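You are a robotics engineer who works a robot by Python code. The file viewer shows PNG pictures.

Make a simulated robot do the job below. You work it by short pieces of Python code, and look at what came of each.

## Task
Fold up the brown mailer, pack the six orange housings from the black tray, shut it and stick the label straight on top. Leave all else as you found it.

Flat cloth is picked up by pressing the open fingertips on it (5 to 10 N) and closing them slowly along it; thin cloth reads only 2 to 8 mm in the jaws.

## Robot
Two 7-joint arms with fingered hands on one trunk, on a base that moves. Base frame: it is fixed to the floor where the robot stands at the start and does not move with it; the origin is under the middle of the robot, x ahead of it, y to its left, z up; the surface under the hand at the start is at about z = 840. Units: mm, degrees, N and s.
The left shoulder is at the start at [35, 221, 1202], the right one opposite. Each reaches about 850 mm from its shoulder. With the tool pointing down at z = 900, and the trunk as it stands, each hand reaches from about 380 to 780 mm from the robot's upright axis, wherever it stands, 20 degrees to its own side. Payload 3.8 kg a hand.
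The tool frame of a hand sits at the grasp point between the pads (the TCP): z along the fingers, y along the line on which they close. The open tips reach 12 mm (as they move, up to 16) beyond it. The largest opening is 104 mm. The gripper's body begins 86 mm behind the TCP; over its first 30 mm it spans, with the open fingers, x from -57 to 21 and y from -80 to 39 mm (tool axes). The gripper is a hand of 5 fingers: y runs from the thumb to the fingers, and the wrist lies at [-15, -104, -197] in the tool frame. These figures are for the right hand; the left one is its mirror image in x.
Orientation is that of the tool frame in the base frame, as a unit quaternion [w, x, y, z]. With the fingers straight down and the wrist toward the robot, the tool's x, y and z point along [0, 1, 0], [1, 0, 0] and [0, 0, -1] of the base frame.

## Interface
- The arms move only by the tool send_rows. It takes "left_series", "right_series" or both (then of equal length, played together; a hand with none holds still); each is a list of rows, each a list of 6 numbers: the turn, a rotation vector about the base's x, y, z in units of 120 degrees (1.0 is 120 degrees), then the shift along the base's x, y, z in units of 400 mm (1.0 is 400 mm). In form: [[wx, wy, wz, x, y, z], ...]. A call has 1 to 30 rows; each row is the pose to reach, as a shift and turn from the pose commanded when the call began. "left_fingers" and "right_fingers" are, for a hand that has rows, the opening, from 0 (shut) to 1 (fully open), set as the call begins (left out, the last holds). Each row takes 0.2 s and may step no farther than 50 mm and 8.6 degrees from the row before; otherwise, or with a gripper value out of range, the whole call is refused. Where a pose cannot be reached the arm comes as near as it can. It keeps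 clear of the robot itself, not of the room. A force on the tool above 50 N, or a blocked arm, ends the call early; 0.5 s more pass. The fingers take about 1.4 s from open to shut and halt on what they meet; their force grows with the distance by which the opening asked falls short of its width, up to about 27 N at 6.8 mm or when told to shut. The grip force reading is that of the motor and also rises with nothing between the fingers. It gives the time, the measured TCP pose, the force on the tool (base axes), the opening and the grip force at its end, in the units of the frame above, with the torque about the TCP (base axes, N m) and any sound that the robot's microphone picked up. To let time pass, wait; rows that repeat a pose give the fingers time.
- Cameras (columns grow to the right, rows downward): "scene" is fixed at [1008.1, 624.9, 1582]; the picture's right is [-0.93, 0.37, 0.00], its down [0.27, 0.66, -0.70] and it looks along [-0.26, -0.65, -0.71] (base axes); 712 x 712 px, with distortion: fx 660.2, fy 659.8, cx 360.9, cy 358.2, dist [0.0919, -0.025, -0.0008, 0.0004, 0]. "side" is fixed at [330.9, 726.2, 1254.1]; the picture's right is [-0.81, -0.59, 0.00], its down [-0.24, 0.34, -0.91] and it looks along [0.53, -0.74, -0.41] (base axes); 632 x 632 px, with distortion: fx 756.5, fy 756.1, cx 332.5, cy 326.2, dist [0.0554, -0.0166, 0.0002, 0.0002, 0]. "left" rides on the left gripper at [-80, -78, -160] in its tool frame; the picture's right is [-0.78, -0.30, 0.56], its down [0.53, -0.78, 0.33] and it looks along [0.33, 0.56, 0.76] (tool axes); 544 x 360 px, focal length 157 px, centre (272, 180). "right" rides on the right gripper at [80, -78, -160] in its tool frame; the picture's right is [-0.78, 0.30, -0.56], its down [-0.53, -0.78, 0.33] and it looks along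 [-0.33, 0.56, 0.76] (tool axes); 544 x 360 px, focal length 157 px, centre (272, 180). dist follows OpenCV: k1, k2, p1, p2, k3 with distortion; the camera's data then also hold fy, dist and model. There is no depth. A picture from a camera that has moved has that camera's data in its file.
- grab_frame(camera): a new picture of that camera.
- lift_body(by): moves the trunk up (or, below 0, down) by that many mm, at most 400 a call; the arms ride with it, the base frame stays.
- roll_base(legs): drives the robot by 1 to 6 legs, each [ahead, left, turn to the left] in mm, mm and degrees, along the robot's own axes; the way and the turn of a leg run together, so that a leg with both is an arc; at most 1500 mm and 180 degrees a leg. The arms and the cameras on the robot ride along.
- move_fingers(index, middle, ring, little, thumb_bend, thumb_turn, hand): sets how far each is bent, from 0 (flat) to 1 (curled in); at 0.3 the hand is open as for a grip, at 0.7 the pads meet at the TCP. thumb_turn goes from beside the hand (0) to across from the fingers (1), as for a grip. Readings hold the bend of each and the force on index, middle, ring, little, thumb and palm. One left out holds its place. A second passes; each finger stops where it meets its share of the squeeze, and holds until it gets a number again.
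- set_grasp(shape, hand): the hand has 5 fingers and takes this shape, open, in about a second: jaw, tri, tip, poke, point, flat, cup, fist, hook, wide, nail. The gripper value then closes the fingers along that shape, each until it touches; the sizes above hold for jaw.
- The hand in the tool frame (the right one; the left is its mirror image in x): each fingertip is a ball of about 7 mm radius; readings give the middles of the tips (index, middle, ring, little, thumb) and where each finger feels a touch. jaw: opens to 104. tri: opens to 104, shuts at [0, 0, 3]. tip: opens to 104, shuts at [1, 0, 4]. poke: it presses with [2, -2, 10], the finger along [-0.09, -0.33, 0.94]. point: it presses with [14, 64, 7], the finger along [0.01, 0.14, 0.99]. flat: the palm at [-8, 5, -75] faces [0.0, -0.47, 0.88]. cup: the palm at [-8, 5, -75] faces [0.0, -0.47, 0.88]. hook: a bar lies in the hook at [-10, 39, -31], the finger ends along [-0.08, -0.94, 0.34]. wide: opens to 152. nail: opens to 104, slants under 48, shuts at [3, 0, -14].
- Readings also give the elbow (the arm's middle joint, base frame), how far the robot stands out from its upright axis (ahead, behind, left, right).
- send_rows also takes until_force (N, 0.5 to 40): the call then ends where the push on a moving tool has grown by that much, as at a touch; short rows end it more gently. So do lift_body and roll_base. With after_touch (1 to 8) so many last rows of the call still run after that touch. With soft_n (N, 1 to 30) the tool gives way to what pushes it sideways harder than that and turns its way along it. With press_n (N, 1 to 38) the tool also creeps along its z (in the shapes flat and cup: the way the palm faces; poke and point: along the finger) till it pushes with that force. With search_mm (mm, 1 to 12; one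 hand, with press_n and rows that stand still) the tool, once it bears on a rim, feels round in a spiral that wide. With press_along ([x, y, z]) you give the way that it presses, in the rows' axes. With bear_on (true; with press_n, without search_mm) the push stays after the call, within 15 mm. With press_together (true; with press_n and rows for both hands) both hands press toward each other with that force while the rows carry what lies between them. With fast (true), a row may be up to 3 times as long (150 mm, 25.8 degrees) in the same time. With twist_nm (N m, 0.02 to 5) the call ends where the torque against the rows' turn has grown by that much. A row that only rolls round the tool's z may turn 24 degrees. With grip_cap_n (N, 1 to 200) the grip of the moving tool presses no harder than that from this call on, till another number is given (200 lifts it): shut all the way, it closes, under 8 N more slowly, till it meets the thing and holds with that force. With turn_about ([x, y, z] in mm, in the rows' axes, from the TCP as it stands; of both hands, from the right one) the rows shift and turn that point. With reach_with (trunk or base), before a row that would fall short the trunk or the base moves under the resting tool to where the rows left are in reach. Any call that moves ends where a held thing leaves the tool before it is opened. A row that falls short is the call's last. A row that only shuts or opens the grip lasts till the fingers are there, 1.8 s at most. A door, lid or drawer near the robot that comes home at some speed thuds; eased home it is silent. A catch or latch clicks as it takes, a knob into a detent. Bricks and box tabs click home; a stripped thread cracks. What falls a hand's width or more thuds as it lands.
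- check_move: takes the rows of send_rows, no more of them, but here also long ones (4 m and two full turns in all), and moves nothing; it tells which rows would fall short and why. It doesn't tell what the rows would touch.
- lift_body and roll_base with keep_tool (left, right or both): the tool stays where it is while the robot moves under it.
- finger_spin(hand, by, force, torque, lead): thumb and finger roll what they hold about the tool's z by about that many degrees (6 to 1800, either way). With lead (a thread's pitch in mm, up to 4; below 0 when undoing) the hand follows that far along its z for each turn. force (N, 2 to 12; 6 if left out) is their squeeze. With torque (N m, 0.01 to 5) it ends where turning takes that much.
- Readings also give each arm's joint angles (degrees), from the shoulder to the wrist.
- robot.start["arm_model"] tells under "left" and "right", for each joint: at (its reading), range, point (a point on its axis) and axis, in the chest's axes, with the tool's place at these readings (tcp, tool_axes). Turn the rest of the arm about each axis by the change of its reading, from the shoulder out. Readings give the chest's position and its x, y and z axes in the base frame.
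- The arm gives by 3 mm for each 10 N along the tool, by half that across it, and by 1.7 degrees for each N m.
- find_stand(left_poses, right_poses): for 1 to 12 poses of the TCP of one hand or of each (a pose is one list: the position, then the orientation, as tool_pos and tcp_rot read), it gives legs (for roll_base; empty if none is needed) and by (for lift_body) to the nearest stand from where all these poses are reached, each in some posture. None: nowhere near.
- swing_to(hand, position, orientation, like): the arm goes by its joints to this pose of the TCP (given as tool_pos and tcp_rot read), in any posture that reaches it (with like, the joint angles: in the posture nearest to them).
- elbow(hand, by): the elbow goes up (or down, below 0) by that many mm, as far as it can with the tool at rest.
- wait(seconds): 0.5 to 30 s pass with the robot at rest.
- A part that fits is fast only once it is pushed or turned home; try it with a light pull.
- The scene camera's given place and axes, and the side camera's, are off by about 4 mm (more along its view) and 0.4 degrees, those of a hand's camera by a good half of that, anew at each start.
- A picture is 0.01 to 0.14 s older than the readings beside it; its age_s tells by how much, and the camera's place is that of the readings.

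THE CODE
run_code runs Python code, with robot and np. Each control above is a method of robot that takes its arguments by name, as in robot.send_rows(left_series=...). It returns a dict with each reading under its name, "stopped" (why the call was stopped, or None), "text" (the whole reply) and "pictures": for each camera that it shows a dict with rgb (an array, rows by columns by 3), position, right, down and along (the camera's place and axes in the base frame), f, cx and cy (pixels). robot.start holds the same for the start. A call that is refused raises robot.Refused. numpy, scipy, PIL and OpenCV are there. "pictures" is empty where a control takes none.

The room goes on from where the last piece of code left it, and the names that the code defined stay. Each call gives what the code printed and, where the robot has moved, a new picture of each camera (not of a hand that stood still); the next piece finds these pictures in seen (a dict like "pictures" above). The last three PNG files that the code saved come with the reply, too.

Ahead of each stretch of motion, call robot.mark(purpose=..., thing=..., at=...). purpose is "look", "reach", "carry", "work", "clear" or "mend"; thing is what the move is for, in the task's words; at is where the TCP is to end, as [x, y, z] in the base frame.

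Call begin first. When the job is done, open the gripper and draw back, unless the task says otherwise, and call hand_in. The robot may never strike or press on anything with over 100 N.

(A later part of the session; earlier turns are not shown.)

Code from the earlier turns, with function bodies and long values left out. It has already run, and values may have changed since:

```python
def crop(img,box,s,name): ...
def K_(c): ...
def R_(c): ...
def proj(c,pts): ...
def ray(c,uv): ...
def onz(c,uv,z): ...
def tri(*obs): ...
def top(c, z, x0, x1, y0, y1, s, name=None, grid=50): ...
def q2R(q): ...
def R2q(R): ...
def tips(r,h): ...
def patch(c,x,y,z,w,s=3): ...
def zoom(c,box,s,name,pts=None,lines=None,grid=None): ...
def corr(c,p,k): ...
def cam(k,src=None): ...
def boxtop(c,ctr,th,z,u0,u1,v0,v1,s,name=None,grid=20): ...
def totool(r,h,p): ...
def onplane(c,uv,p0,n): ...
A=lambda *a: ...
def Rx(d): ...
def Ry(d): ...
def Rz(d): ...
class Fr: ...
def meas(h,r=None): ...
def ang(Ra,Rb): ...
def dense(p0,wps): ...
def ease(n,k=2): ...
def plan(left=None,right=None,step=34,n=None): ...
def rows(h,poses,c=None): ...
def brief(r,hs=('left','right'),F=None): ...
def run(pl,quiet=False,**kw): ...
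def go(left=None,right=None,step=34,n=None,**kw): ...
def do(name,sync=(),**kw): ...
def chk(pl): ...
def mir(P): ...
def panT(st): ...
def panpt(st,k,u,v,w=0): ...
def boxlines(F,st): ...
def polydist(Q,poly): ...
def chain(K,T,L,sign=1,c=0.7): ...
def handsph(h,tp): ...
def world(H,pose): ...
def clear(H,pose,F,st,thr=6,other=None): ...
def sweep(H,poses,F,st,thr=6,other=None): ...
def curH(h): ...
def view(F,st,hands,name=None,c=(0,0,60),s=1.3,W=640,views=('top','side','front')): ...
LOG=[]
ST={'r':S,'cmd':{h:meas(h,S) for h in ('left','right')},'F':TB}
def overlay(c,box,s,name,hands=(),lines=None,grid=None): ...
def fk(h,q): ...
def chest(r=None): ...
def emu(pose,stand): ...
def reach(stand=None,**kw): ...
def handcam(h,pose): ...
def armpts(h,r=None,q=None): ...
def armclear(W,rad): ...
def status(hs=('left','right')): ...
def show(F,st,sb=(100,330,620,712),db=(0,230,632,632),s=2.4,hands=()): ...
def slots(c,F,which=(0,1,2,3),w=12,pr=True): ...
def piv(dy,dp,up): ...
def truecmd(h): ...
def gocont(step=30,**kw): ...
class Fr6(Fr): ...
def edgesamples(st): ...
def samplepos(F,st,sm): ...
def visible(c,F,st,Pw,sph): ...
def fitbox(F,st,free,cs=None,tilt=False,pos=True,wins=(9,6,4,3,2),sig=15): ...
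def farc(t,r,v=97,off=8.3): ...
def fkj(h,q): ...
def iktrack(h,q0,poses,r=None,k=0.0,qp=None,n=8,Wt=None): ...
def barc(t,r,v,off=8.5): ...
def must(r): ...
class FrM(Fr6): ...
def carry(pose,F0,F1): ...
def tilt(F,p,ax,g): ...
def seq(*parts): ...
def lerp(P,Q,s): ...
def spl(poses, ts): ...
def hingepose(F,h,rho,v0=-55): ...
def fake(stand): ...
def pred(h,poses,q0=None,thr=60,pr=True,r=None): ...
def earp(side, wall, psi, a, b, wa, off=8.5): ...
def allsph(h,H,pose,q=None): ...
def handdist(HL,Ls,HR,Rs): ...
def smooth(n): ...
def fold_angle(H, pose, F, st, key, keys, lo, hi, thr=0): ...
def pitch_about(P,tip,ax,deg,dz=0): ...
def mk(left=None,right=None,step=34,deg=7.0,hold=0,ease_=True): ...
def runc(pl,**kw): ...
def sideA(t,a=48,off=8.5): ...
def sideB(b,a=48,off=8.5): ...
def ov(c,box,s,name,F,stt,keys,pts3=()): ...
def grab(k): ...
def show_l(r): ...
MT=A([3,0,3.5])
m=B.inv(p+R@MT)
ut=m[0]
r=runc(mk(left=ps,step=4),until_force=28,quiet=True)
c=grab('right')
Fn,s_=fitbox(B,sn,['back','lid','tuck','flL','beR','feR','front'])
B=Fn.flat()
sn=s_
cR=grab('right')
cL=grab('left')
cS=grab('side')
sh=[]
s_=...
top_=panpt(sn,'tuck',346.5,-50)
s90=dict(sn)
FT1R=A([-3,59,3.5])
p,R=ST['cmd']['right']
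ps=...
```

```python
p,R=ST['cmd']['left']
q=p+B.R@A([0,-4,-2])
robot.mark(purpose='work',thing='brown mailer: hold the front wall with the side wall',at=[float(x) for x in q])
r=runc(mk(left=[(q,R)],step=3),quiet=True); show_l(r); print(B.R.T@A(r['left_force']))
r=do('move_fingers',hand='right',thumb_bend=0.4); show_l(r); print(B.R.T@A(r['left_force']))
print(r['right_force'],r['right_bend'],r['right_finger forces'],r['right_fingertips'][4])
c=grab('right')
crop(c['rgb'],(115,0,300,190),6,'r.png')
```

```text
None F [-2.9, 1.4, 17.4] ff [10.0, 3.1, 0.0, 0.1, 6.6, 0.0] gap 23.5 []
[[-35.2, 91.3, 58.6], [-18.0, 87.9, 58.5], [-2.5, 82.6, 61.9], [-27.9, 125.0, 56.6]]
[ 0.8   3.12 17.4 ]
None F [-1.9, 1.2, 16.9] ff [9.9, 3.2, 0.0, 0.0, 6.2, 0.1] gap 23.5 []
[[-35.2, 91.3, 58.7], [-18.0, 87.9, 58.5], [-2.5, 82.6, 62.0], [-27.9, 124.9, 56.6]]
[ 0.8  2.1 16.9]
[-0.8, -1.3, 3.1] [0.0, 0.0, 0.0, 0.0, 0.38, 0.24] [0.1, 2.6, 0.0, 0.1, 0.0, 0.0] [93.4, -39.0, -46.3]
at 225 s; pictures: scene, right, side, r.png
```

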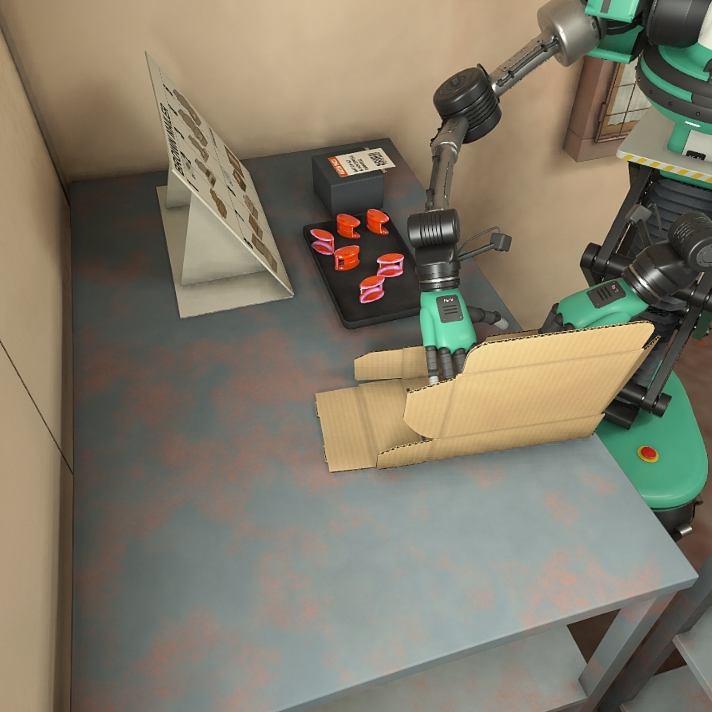

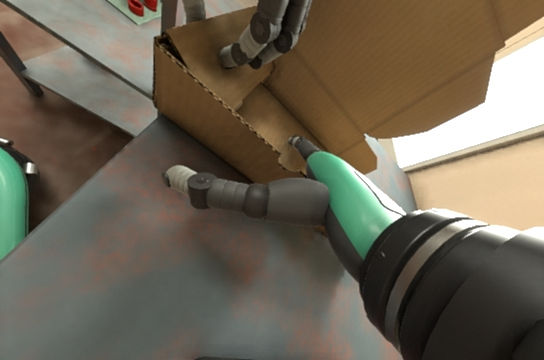

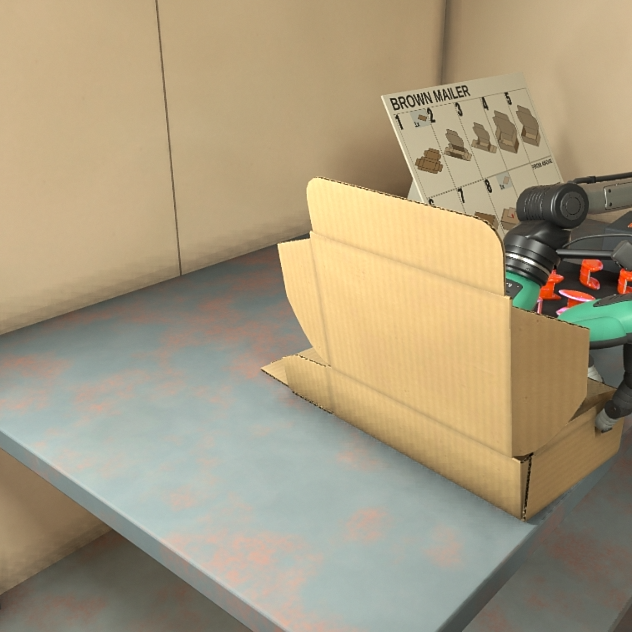

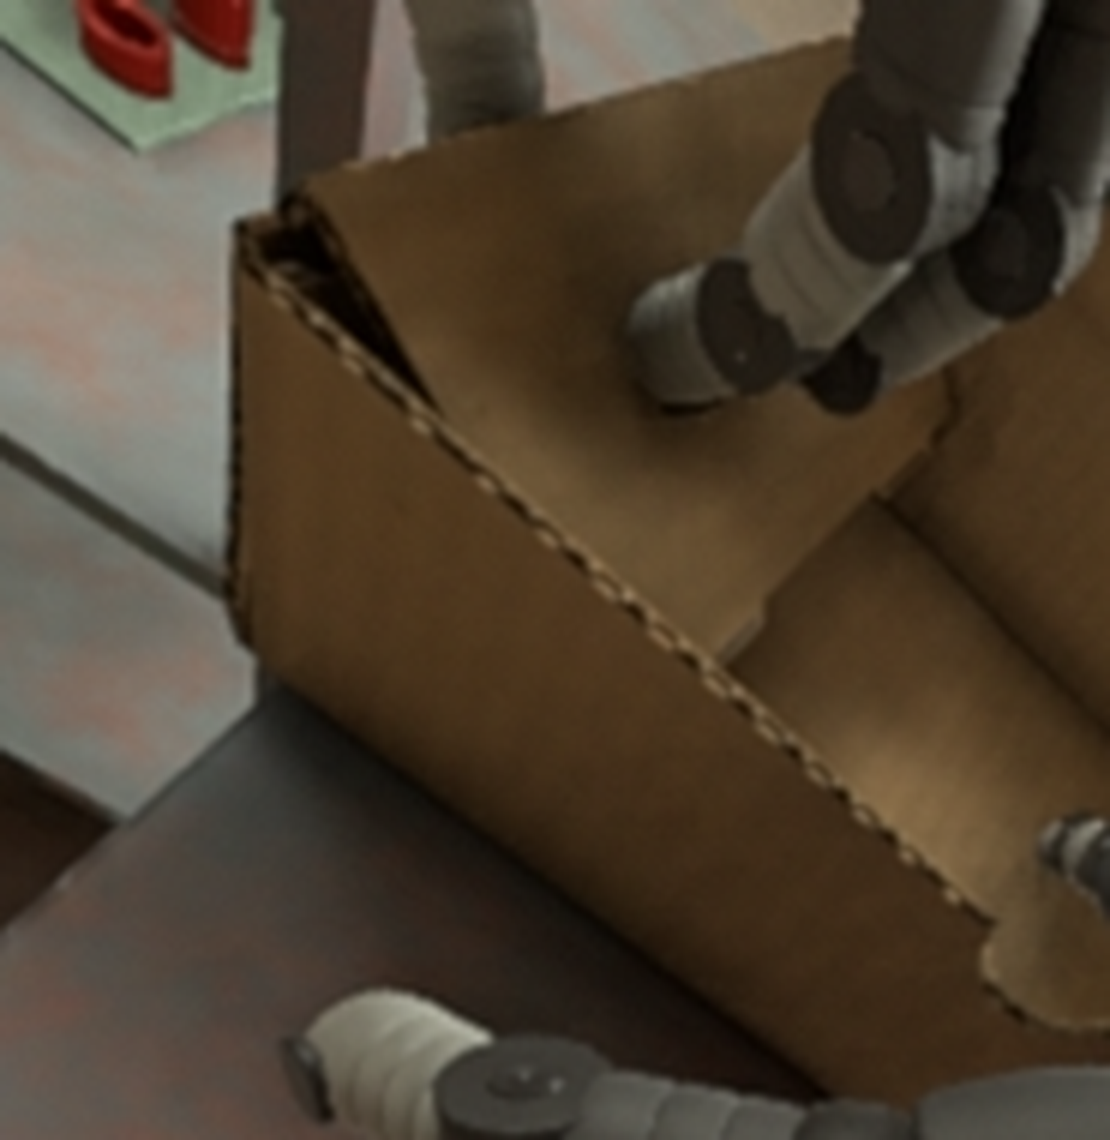

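```python
truecmd('right')
p,R=ST['cmd']['right']
yaw,pit=-15,28
P1=(p+A([0,0,55])-B.R@A([8,0,0]),R)
ps=[B.pose([20,-50,200],yaw*0.7,pit*0.6,tip=FT1R),B.pose([75,-50,285],yaw,pit,tip=FT1R),B.pose([125,-50,295],yaw,pit,tip=FT1R),B.pose([146,-50,275],yaw,pit,tip=FT1R),B.pose([140,-50,250],yaw,pit,tip=FT1R)]
robot.mark(purpose='reach',thing='brown mailer: lid, to stand the back wall up',at=[float(x) for x in ps[-1][0]])
r=run(mk(right=[P1],step=30),quiet=True); must(r)
r=run(mk(right=ps,step=36),right_fingers=1.0,quiet=True); must(r); show_l(r)
print(r['right_force'],r['right_bend'],r['right_finger forces'])
print(np.round([B.inv(p) for p in tips(r,'right')],1))
```

```text
None F [-1.6, 1.3, 17.1] ff [10.2, 2.9, 0.0, 0.1, 6.2, 0.0] gap 23.4 []
[[-35.2, 91.2, 58.5], [-17.9, 87.8, 58.3], [-2.5, 82.5, 61.8], [-27.9, 124.8, 56.4]]
[1.0, -0.2, 2.4] [0.3, 0.3, 0.3, 0.3, 0.3, 0.97] [1.3, 0.1, 0.2, 0.1, 0.0, 0.0]
[[143.2 -40.2 253. ]
 [139.9 -58.2 251.5]
 [134.3 -73.1 254.2]
 [119.4 -85.  270.6]
 [ 40.1 -21.4 196.4]]
at 229 s; pictures: scene, right, side
```

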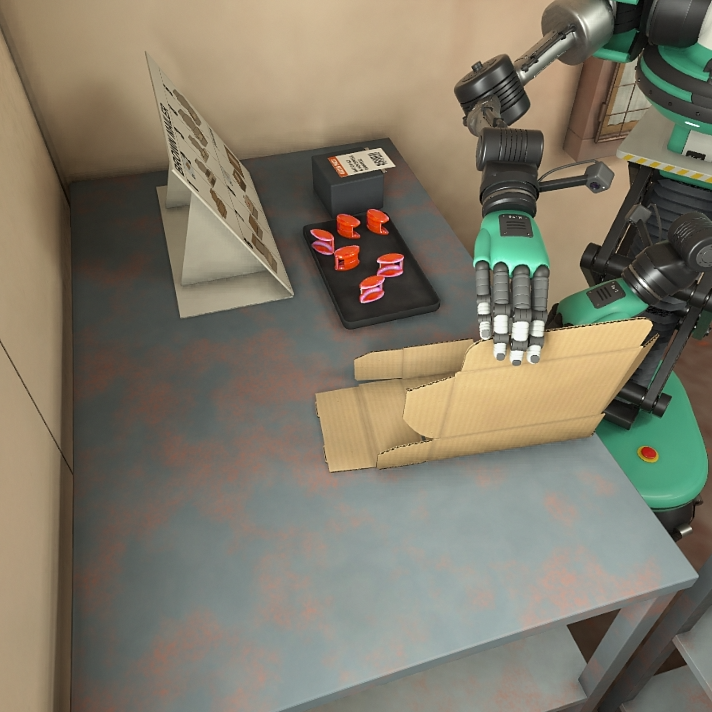

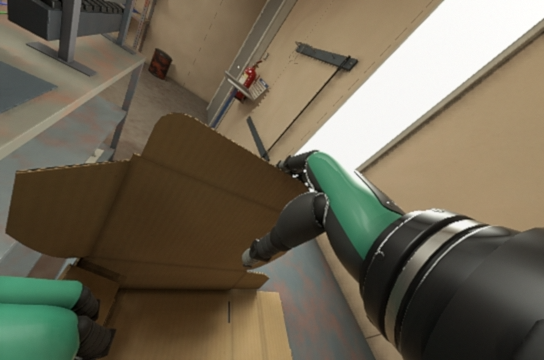

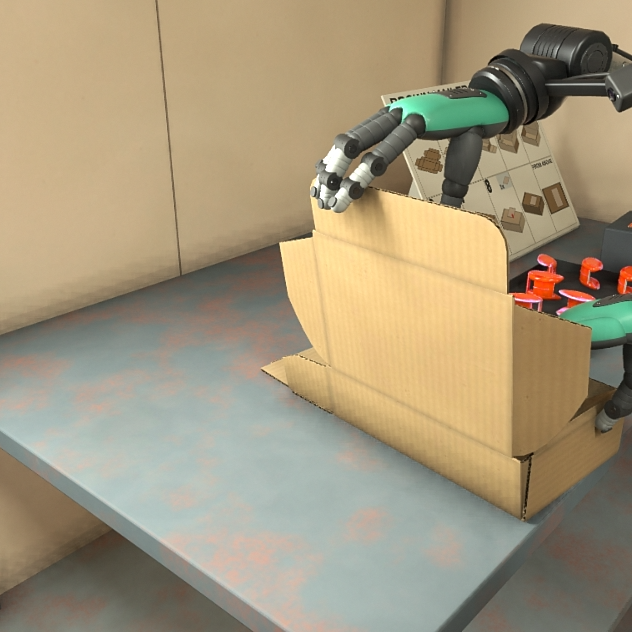

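```python
ps=[B.pose([110,-50,255],yaw+3,pit,tip=FT1R),B.pose([80,-50,256],yaw+6,pit,tip=FT1R)]
robot.mark(purpose='work',thing='brown mailer: stand the back wall up',at=[float(x) for x in ps[-1][0]])
r=run(mk(right=ps,step=14),quiet=True); must(r); show_l(r); print(B.R.T@A(r['left_force']))
print(r['right_force'],r['right_finger forces'])
cS=grab('side'); cL=grab('left')
crop(cS['rgb'],(480,380,632,530),8,'d.png')
crop(cL['rgb'],(200,150,350,270),9,'s.png')
```

```text
None F [-3.2, 0.7, 16.8] ff [10.1, 2.5, 0.0, 0.0, 6.0, 0.0] gap 23.4 []
[[-35.2, 91.2, 58.1], [-17.9, 87.8, 57.9], [-2.5, 82.5, 61.4], [-27.9, 124.9, 56.1]]
[ 0.06  3.28 16.8 ]
[0.6, 0.5, 0.9] [0.9, 0.0, 0.0, 0.0, 0.1, 0.1]
at 231 s; pictures: scene, right, side, d.png, s.png
```

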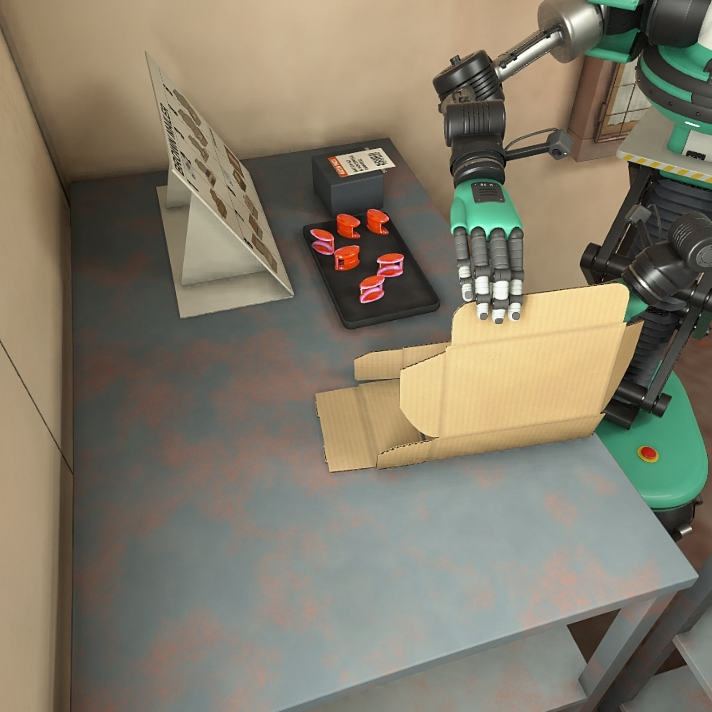

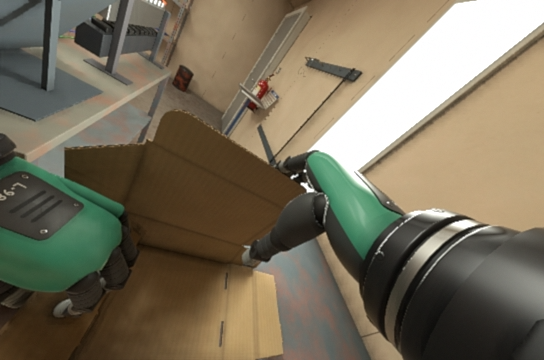

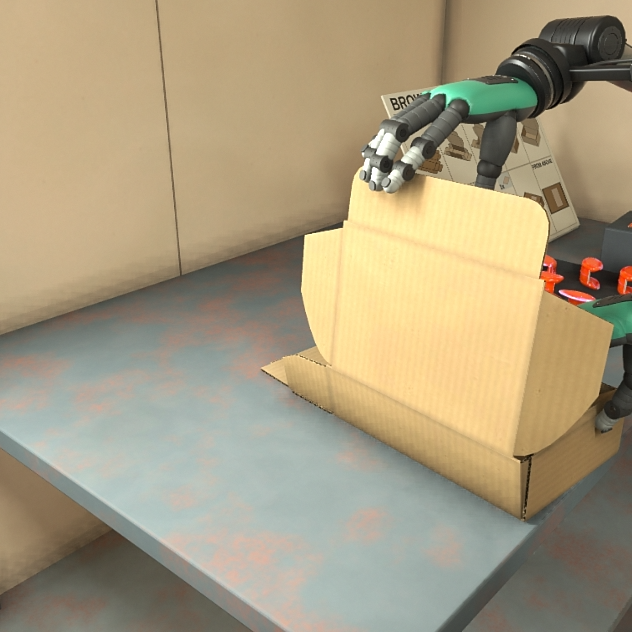

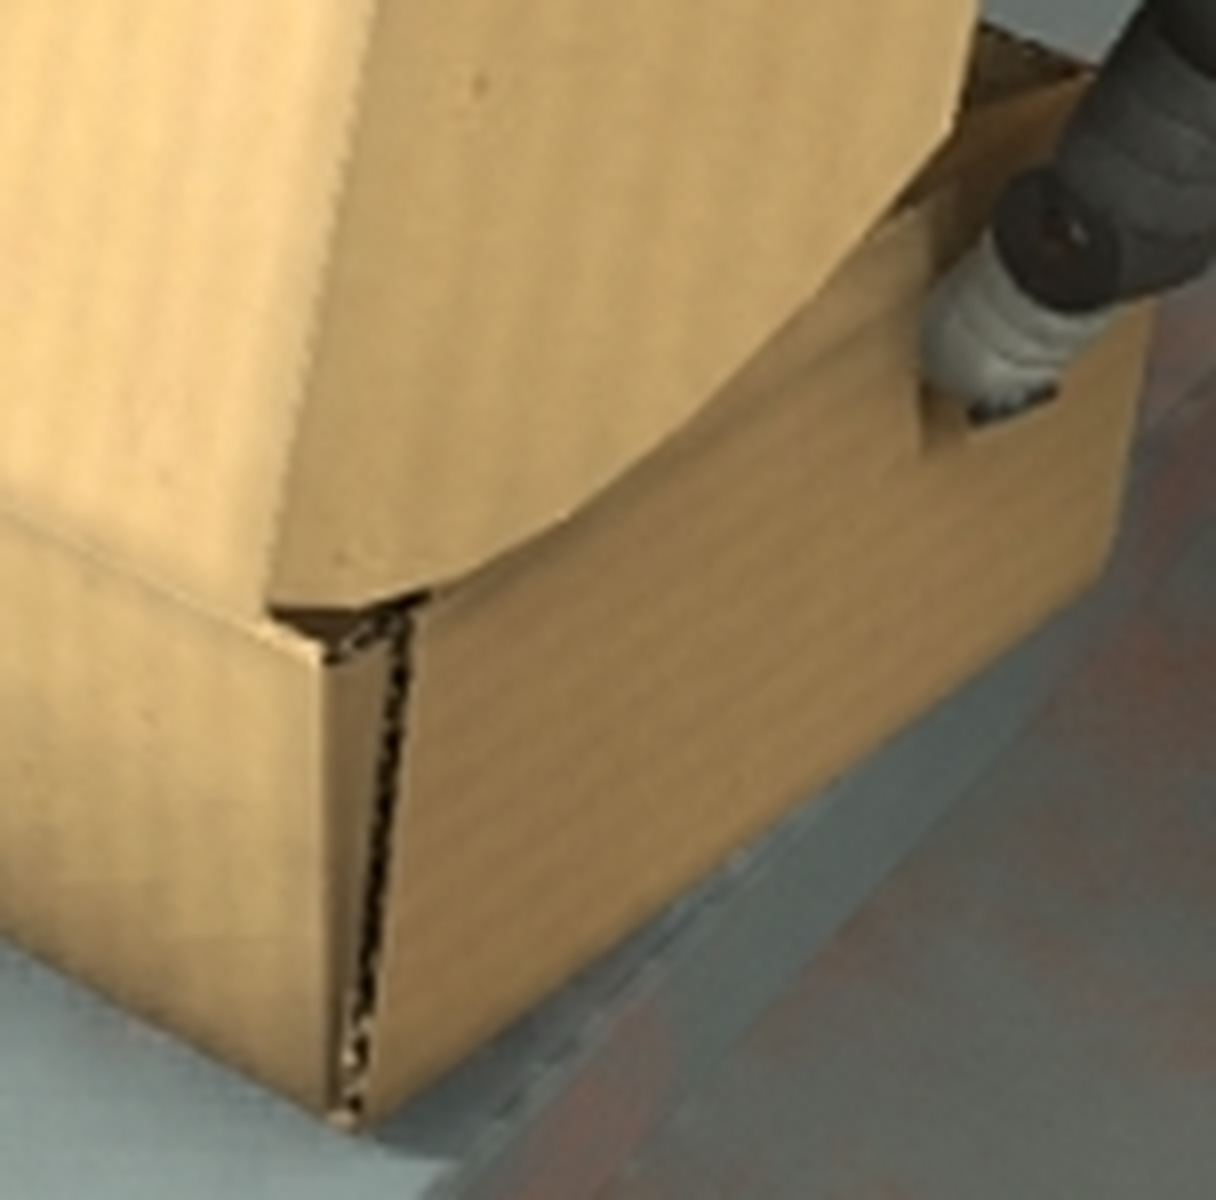

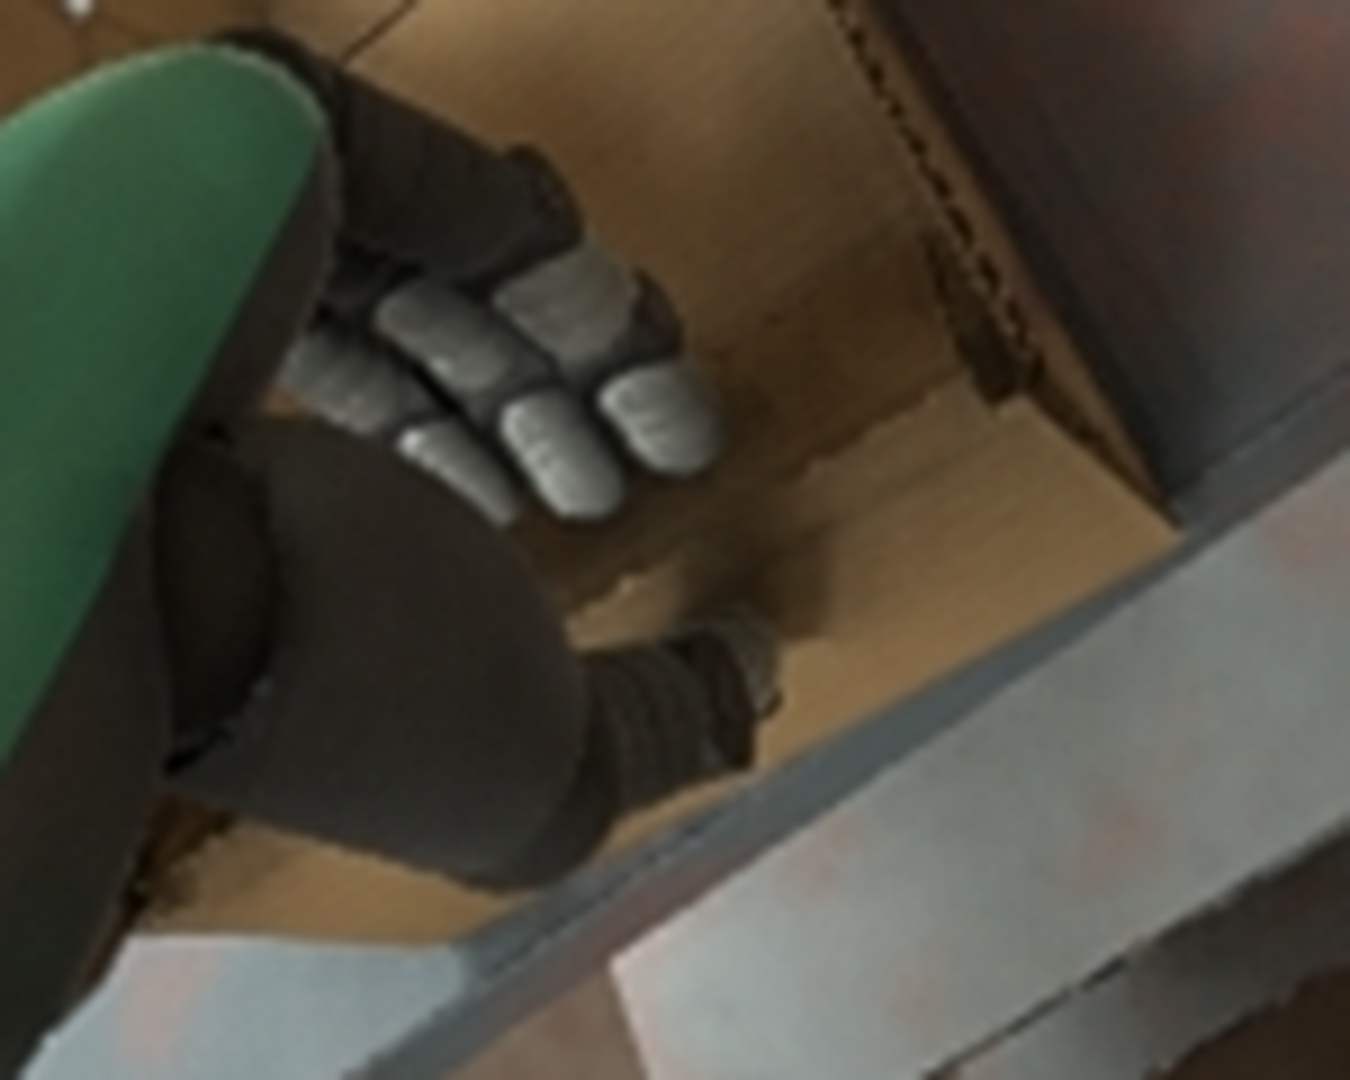

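```python
def backang():
    Fn,s_=fitbox(B,dict(sn,lid=14,tuck=3),['back','lid','tuck','flL','beR','feR','front'])
    return Fn,s_
p,R=ST['cmd']['left']
q=p+B.R@A([0,-1,6])
r=runc(mk(left=[(q,R)],step=3),quiet=True); show_l(r); print(B.R.T@A(r['left_force']))
print(r['right_force'],r['right_finger forces'])
cS=grab('side'); cL=grab('left')
crop(cS['rgb'],(480,380,632,530),8,'d.png')
crop(cL['rgb'],(200,150,350,270),9,'s.png')
```

```text
None F [-5.1, 0.1, 10.1] ff [6.1, 0.8, 0.0, 0.0, 6.4, 0.0] gap 22.8 []
[[-34.0, 90.9, 58.8], [-16.7, 87.4, 58.6], [-1.3, 82.1, 62.0], [-26.7, 124.5, 57.0]]
[-0.91  5.02 10.1 ]
[-0.4, 1.5, 1.4] [1.5, 0.0, 0.1, 0.0, 0.0, 0.1]
at 232 s; pictures: scene, side, d.png, s.png
```

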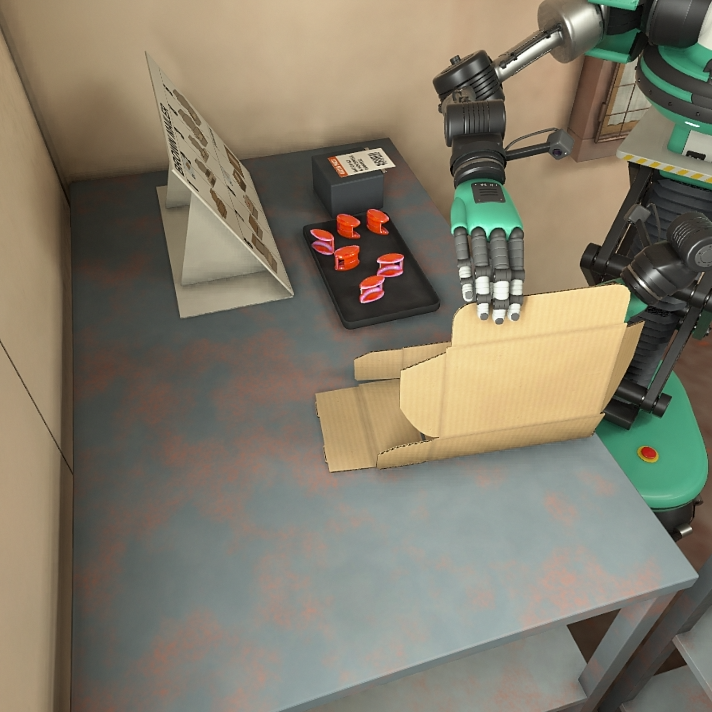

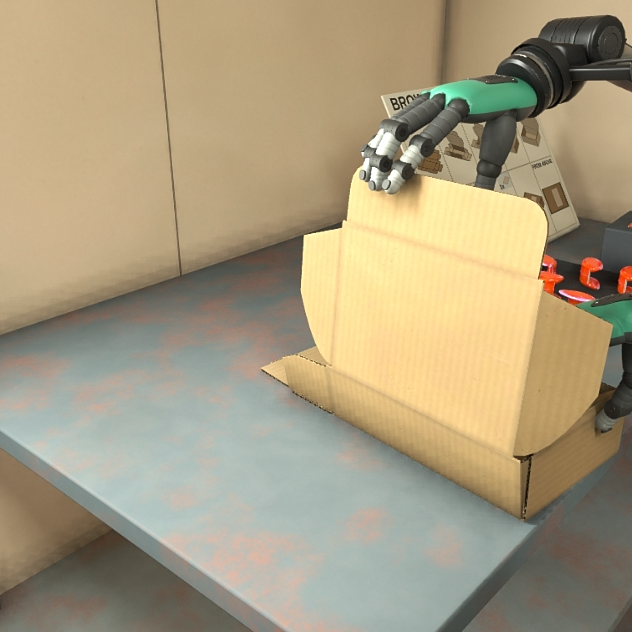

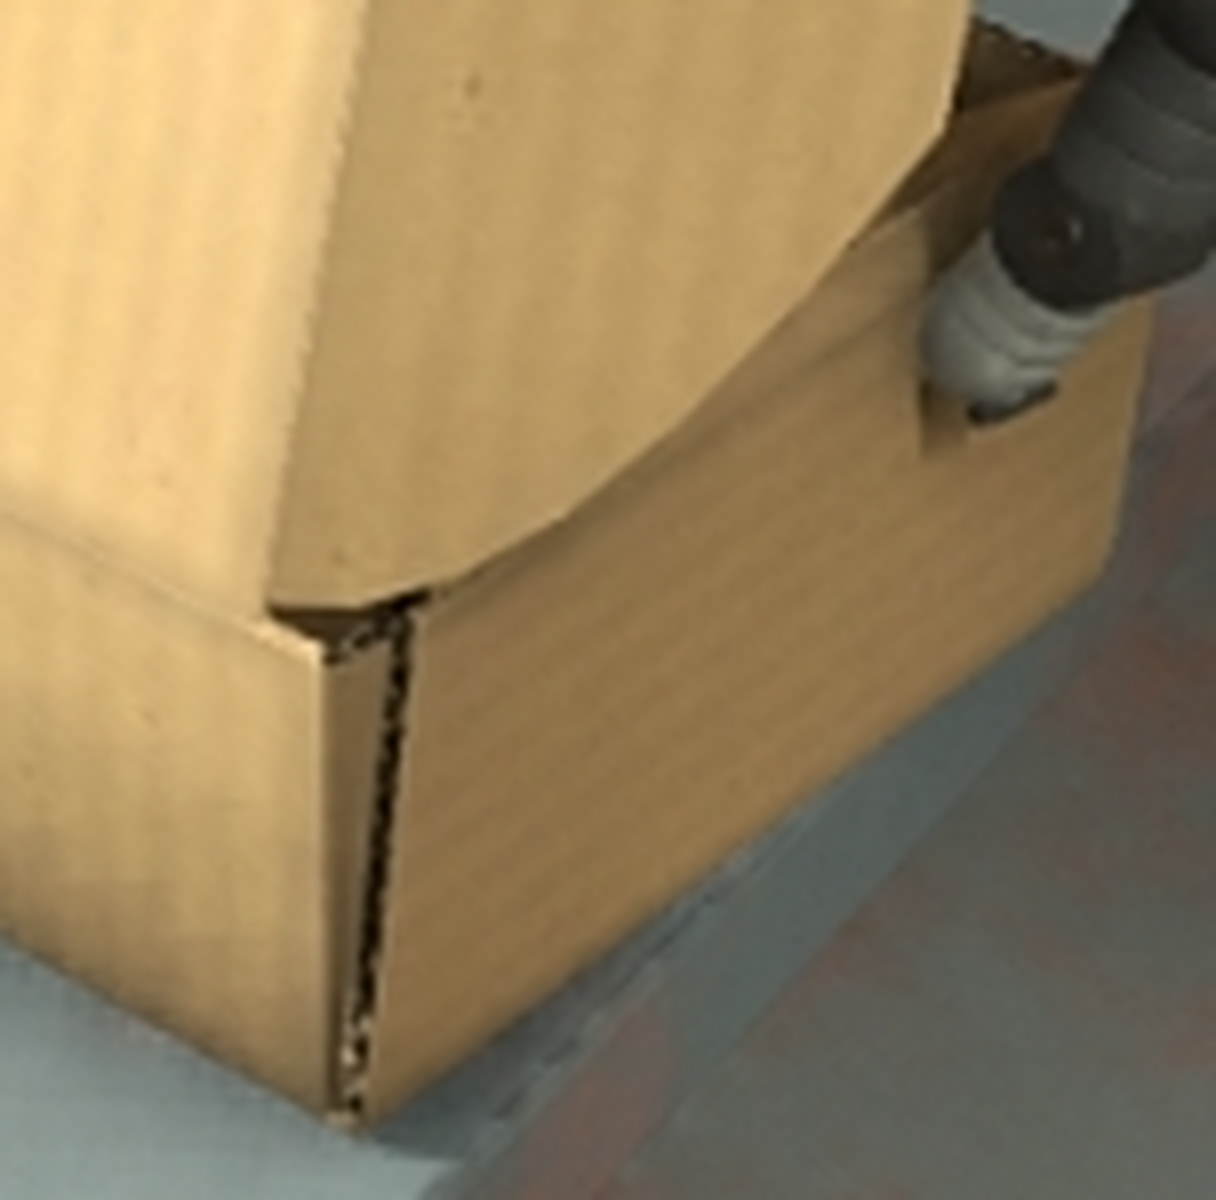

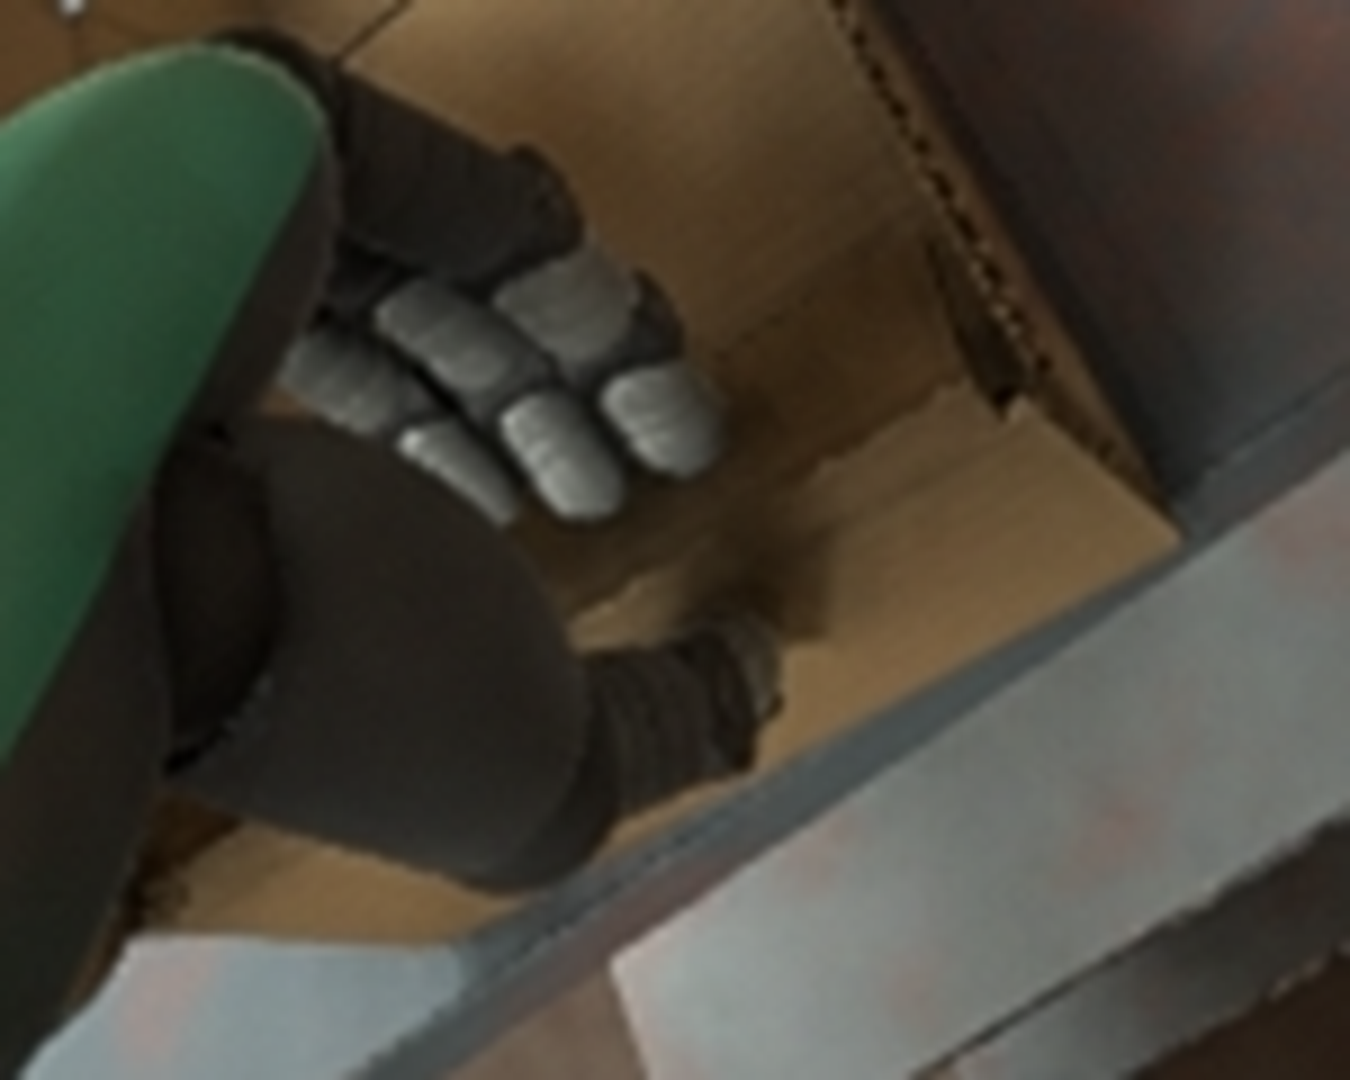

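```python
p,R=ST['cmd']['left']
q=p+B.R@A([0,1.5,7])
r=runc(mk(left=[(q,R)],step=3),quiet=True); show_l(r); print(B.R.T@A(r['left_force']))
print(r['right_force'],r['right_finger forces'],r['right_touch'])
cS=grab('side'); cL=grab('left')
crop(cS['rgb'],(480,380,632,530),8,'d.png')
crop(cL['rgb'],(200,150,350,270),9,'s.png')
```

```text
None F [-0.6, 0.3, 0.6] ff [2.2, 0.0, 0.0, 0.1, 0.7, 0.0] gap 20.8 []
[[-33.3, 89.5, 60.8], [-16.0, 87.1, 61.1], [-0.7, 82.6, 65.0], [-26.1, 125.0, 60.2]]
[0.18 0.65 0.6 ]
[-0.6, 0.7, -0.1] [0.4, 0.1, 0.1, 0.0, 0.1, 0.1] [[6.6, 40.7, -20.3], None, None, None, None]
at 234 s; pictures: scene, side, d.png, s.png
```

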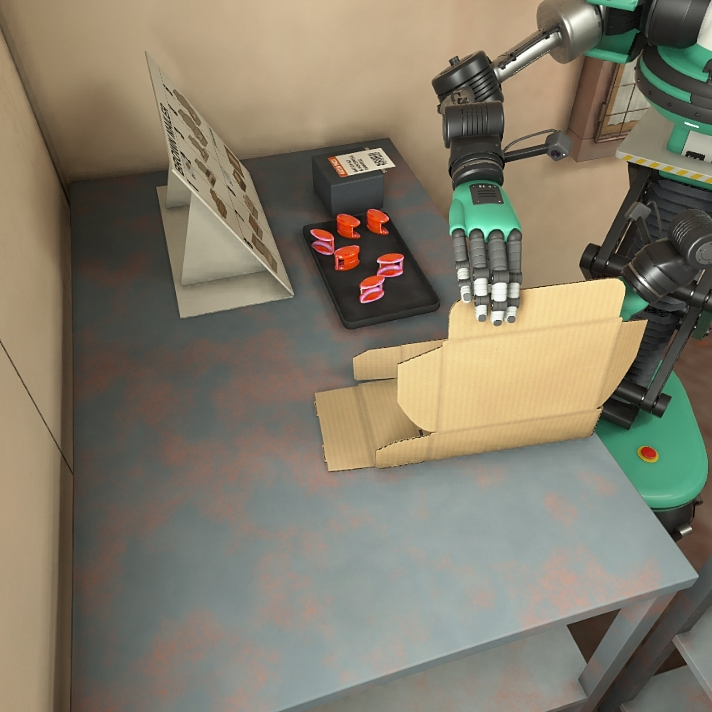

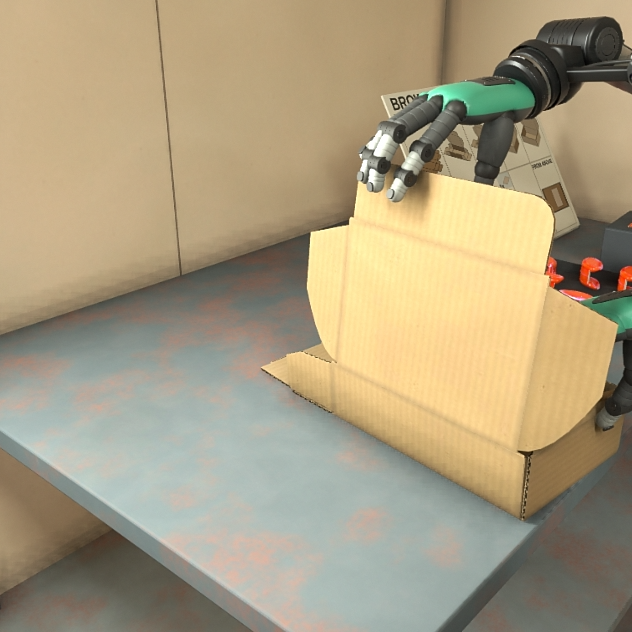

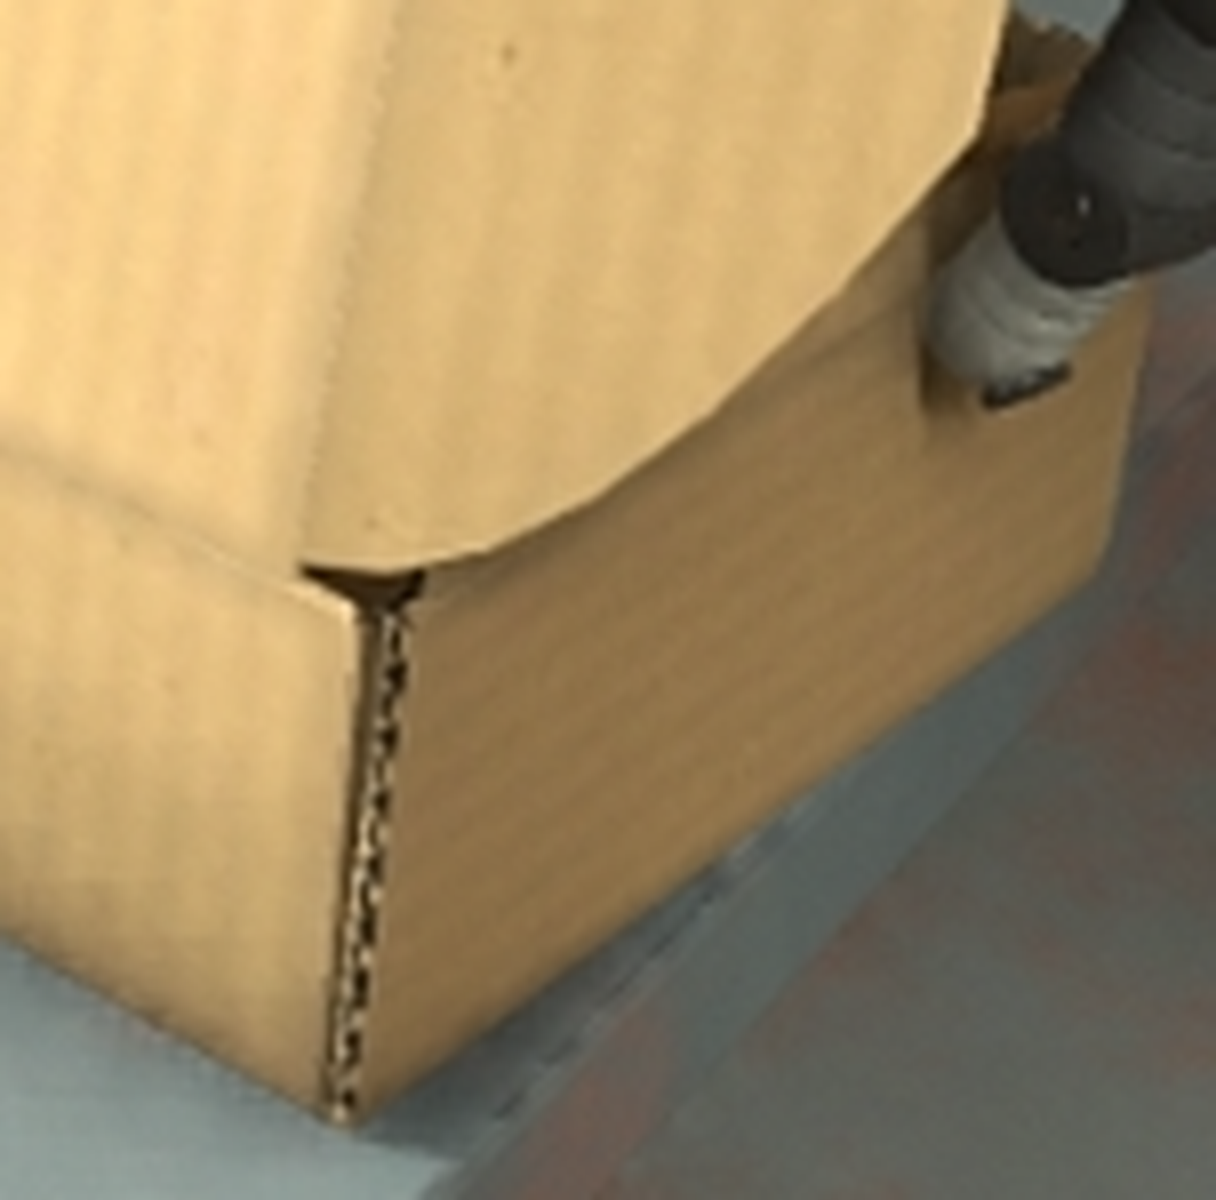

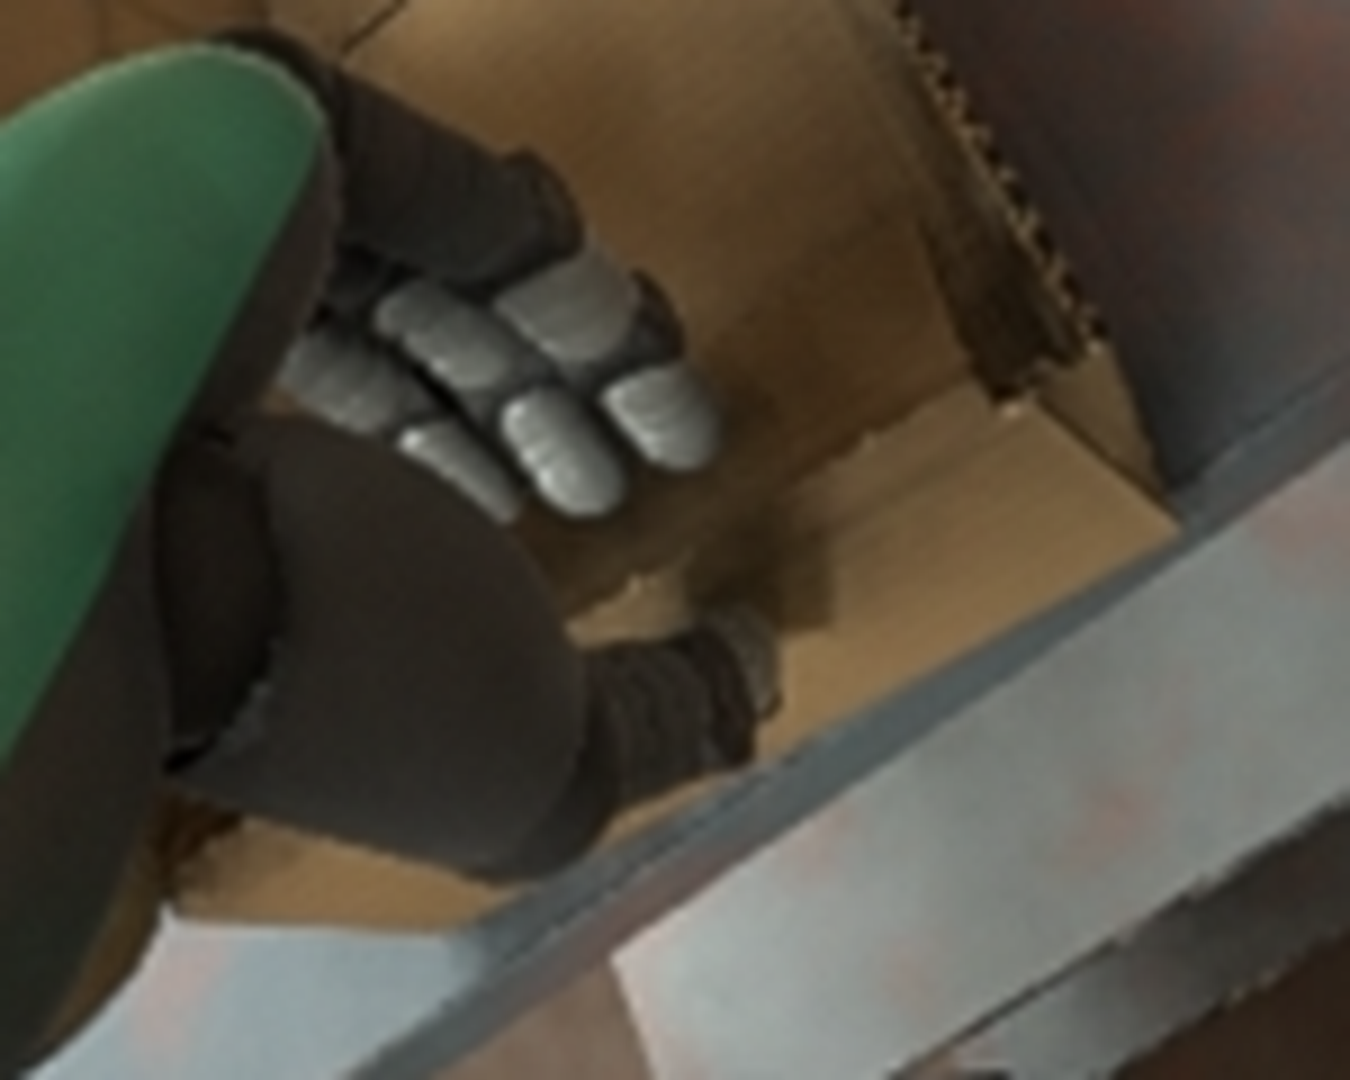

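```python
p,R=ST['cmd']['left']
q=p+B.R@A([0,-1,-14])
robot.mark(purpose='work',thing='brown mailer: roll the left side wall',at=[float(x) for x in q])
r=runc(mk(left=[(q,R)],step=4),quiet=True); show_l(r); print(B.R.T@A(r['left_force']))
print(r['right_force'],r['right_finger forces'],r['right_touch'])
cS=grab('side'); cL=grab('left')
crop(cS['rgb'],(480,380,632,530),8,'d.png')
crop(cL['rgb'],(200,150,350,270),9,'s.png')
```

```text
None F [0.0, -1.0, 11.1] ff [8.3, 0.3, 0.0, 0.1, 1.6, 0.1] gap 21.0 []
[[-32.4, 86.9, 52.5], [-15.5, 85.1, 52.9], [-0.2, 80.6, 56.7], [-24.8, 124.2, 50.9]]
[-0.98 -0.2  11.1 ]
[0.9, 1.1, 1.2] [1.3, 0.0, 0.1, 0.0, 0.1, 0.0] [[5.7, 40.0, -19.5], None, None, None, None]
at 235 s; pictures: scene, left, side, d.png, s.png
```

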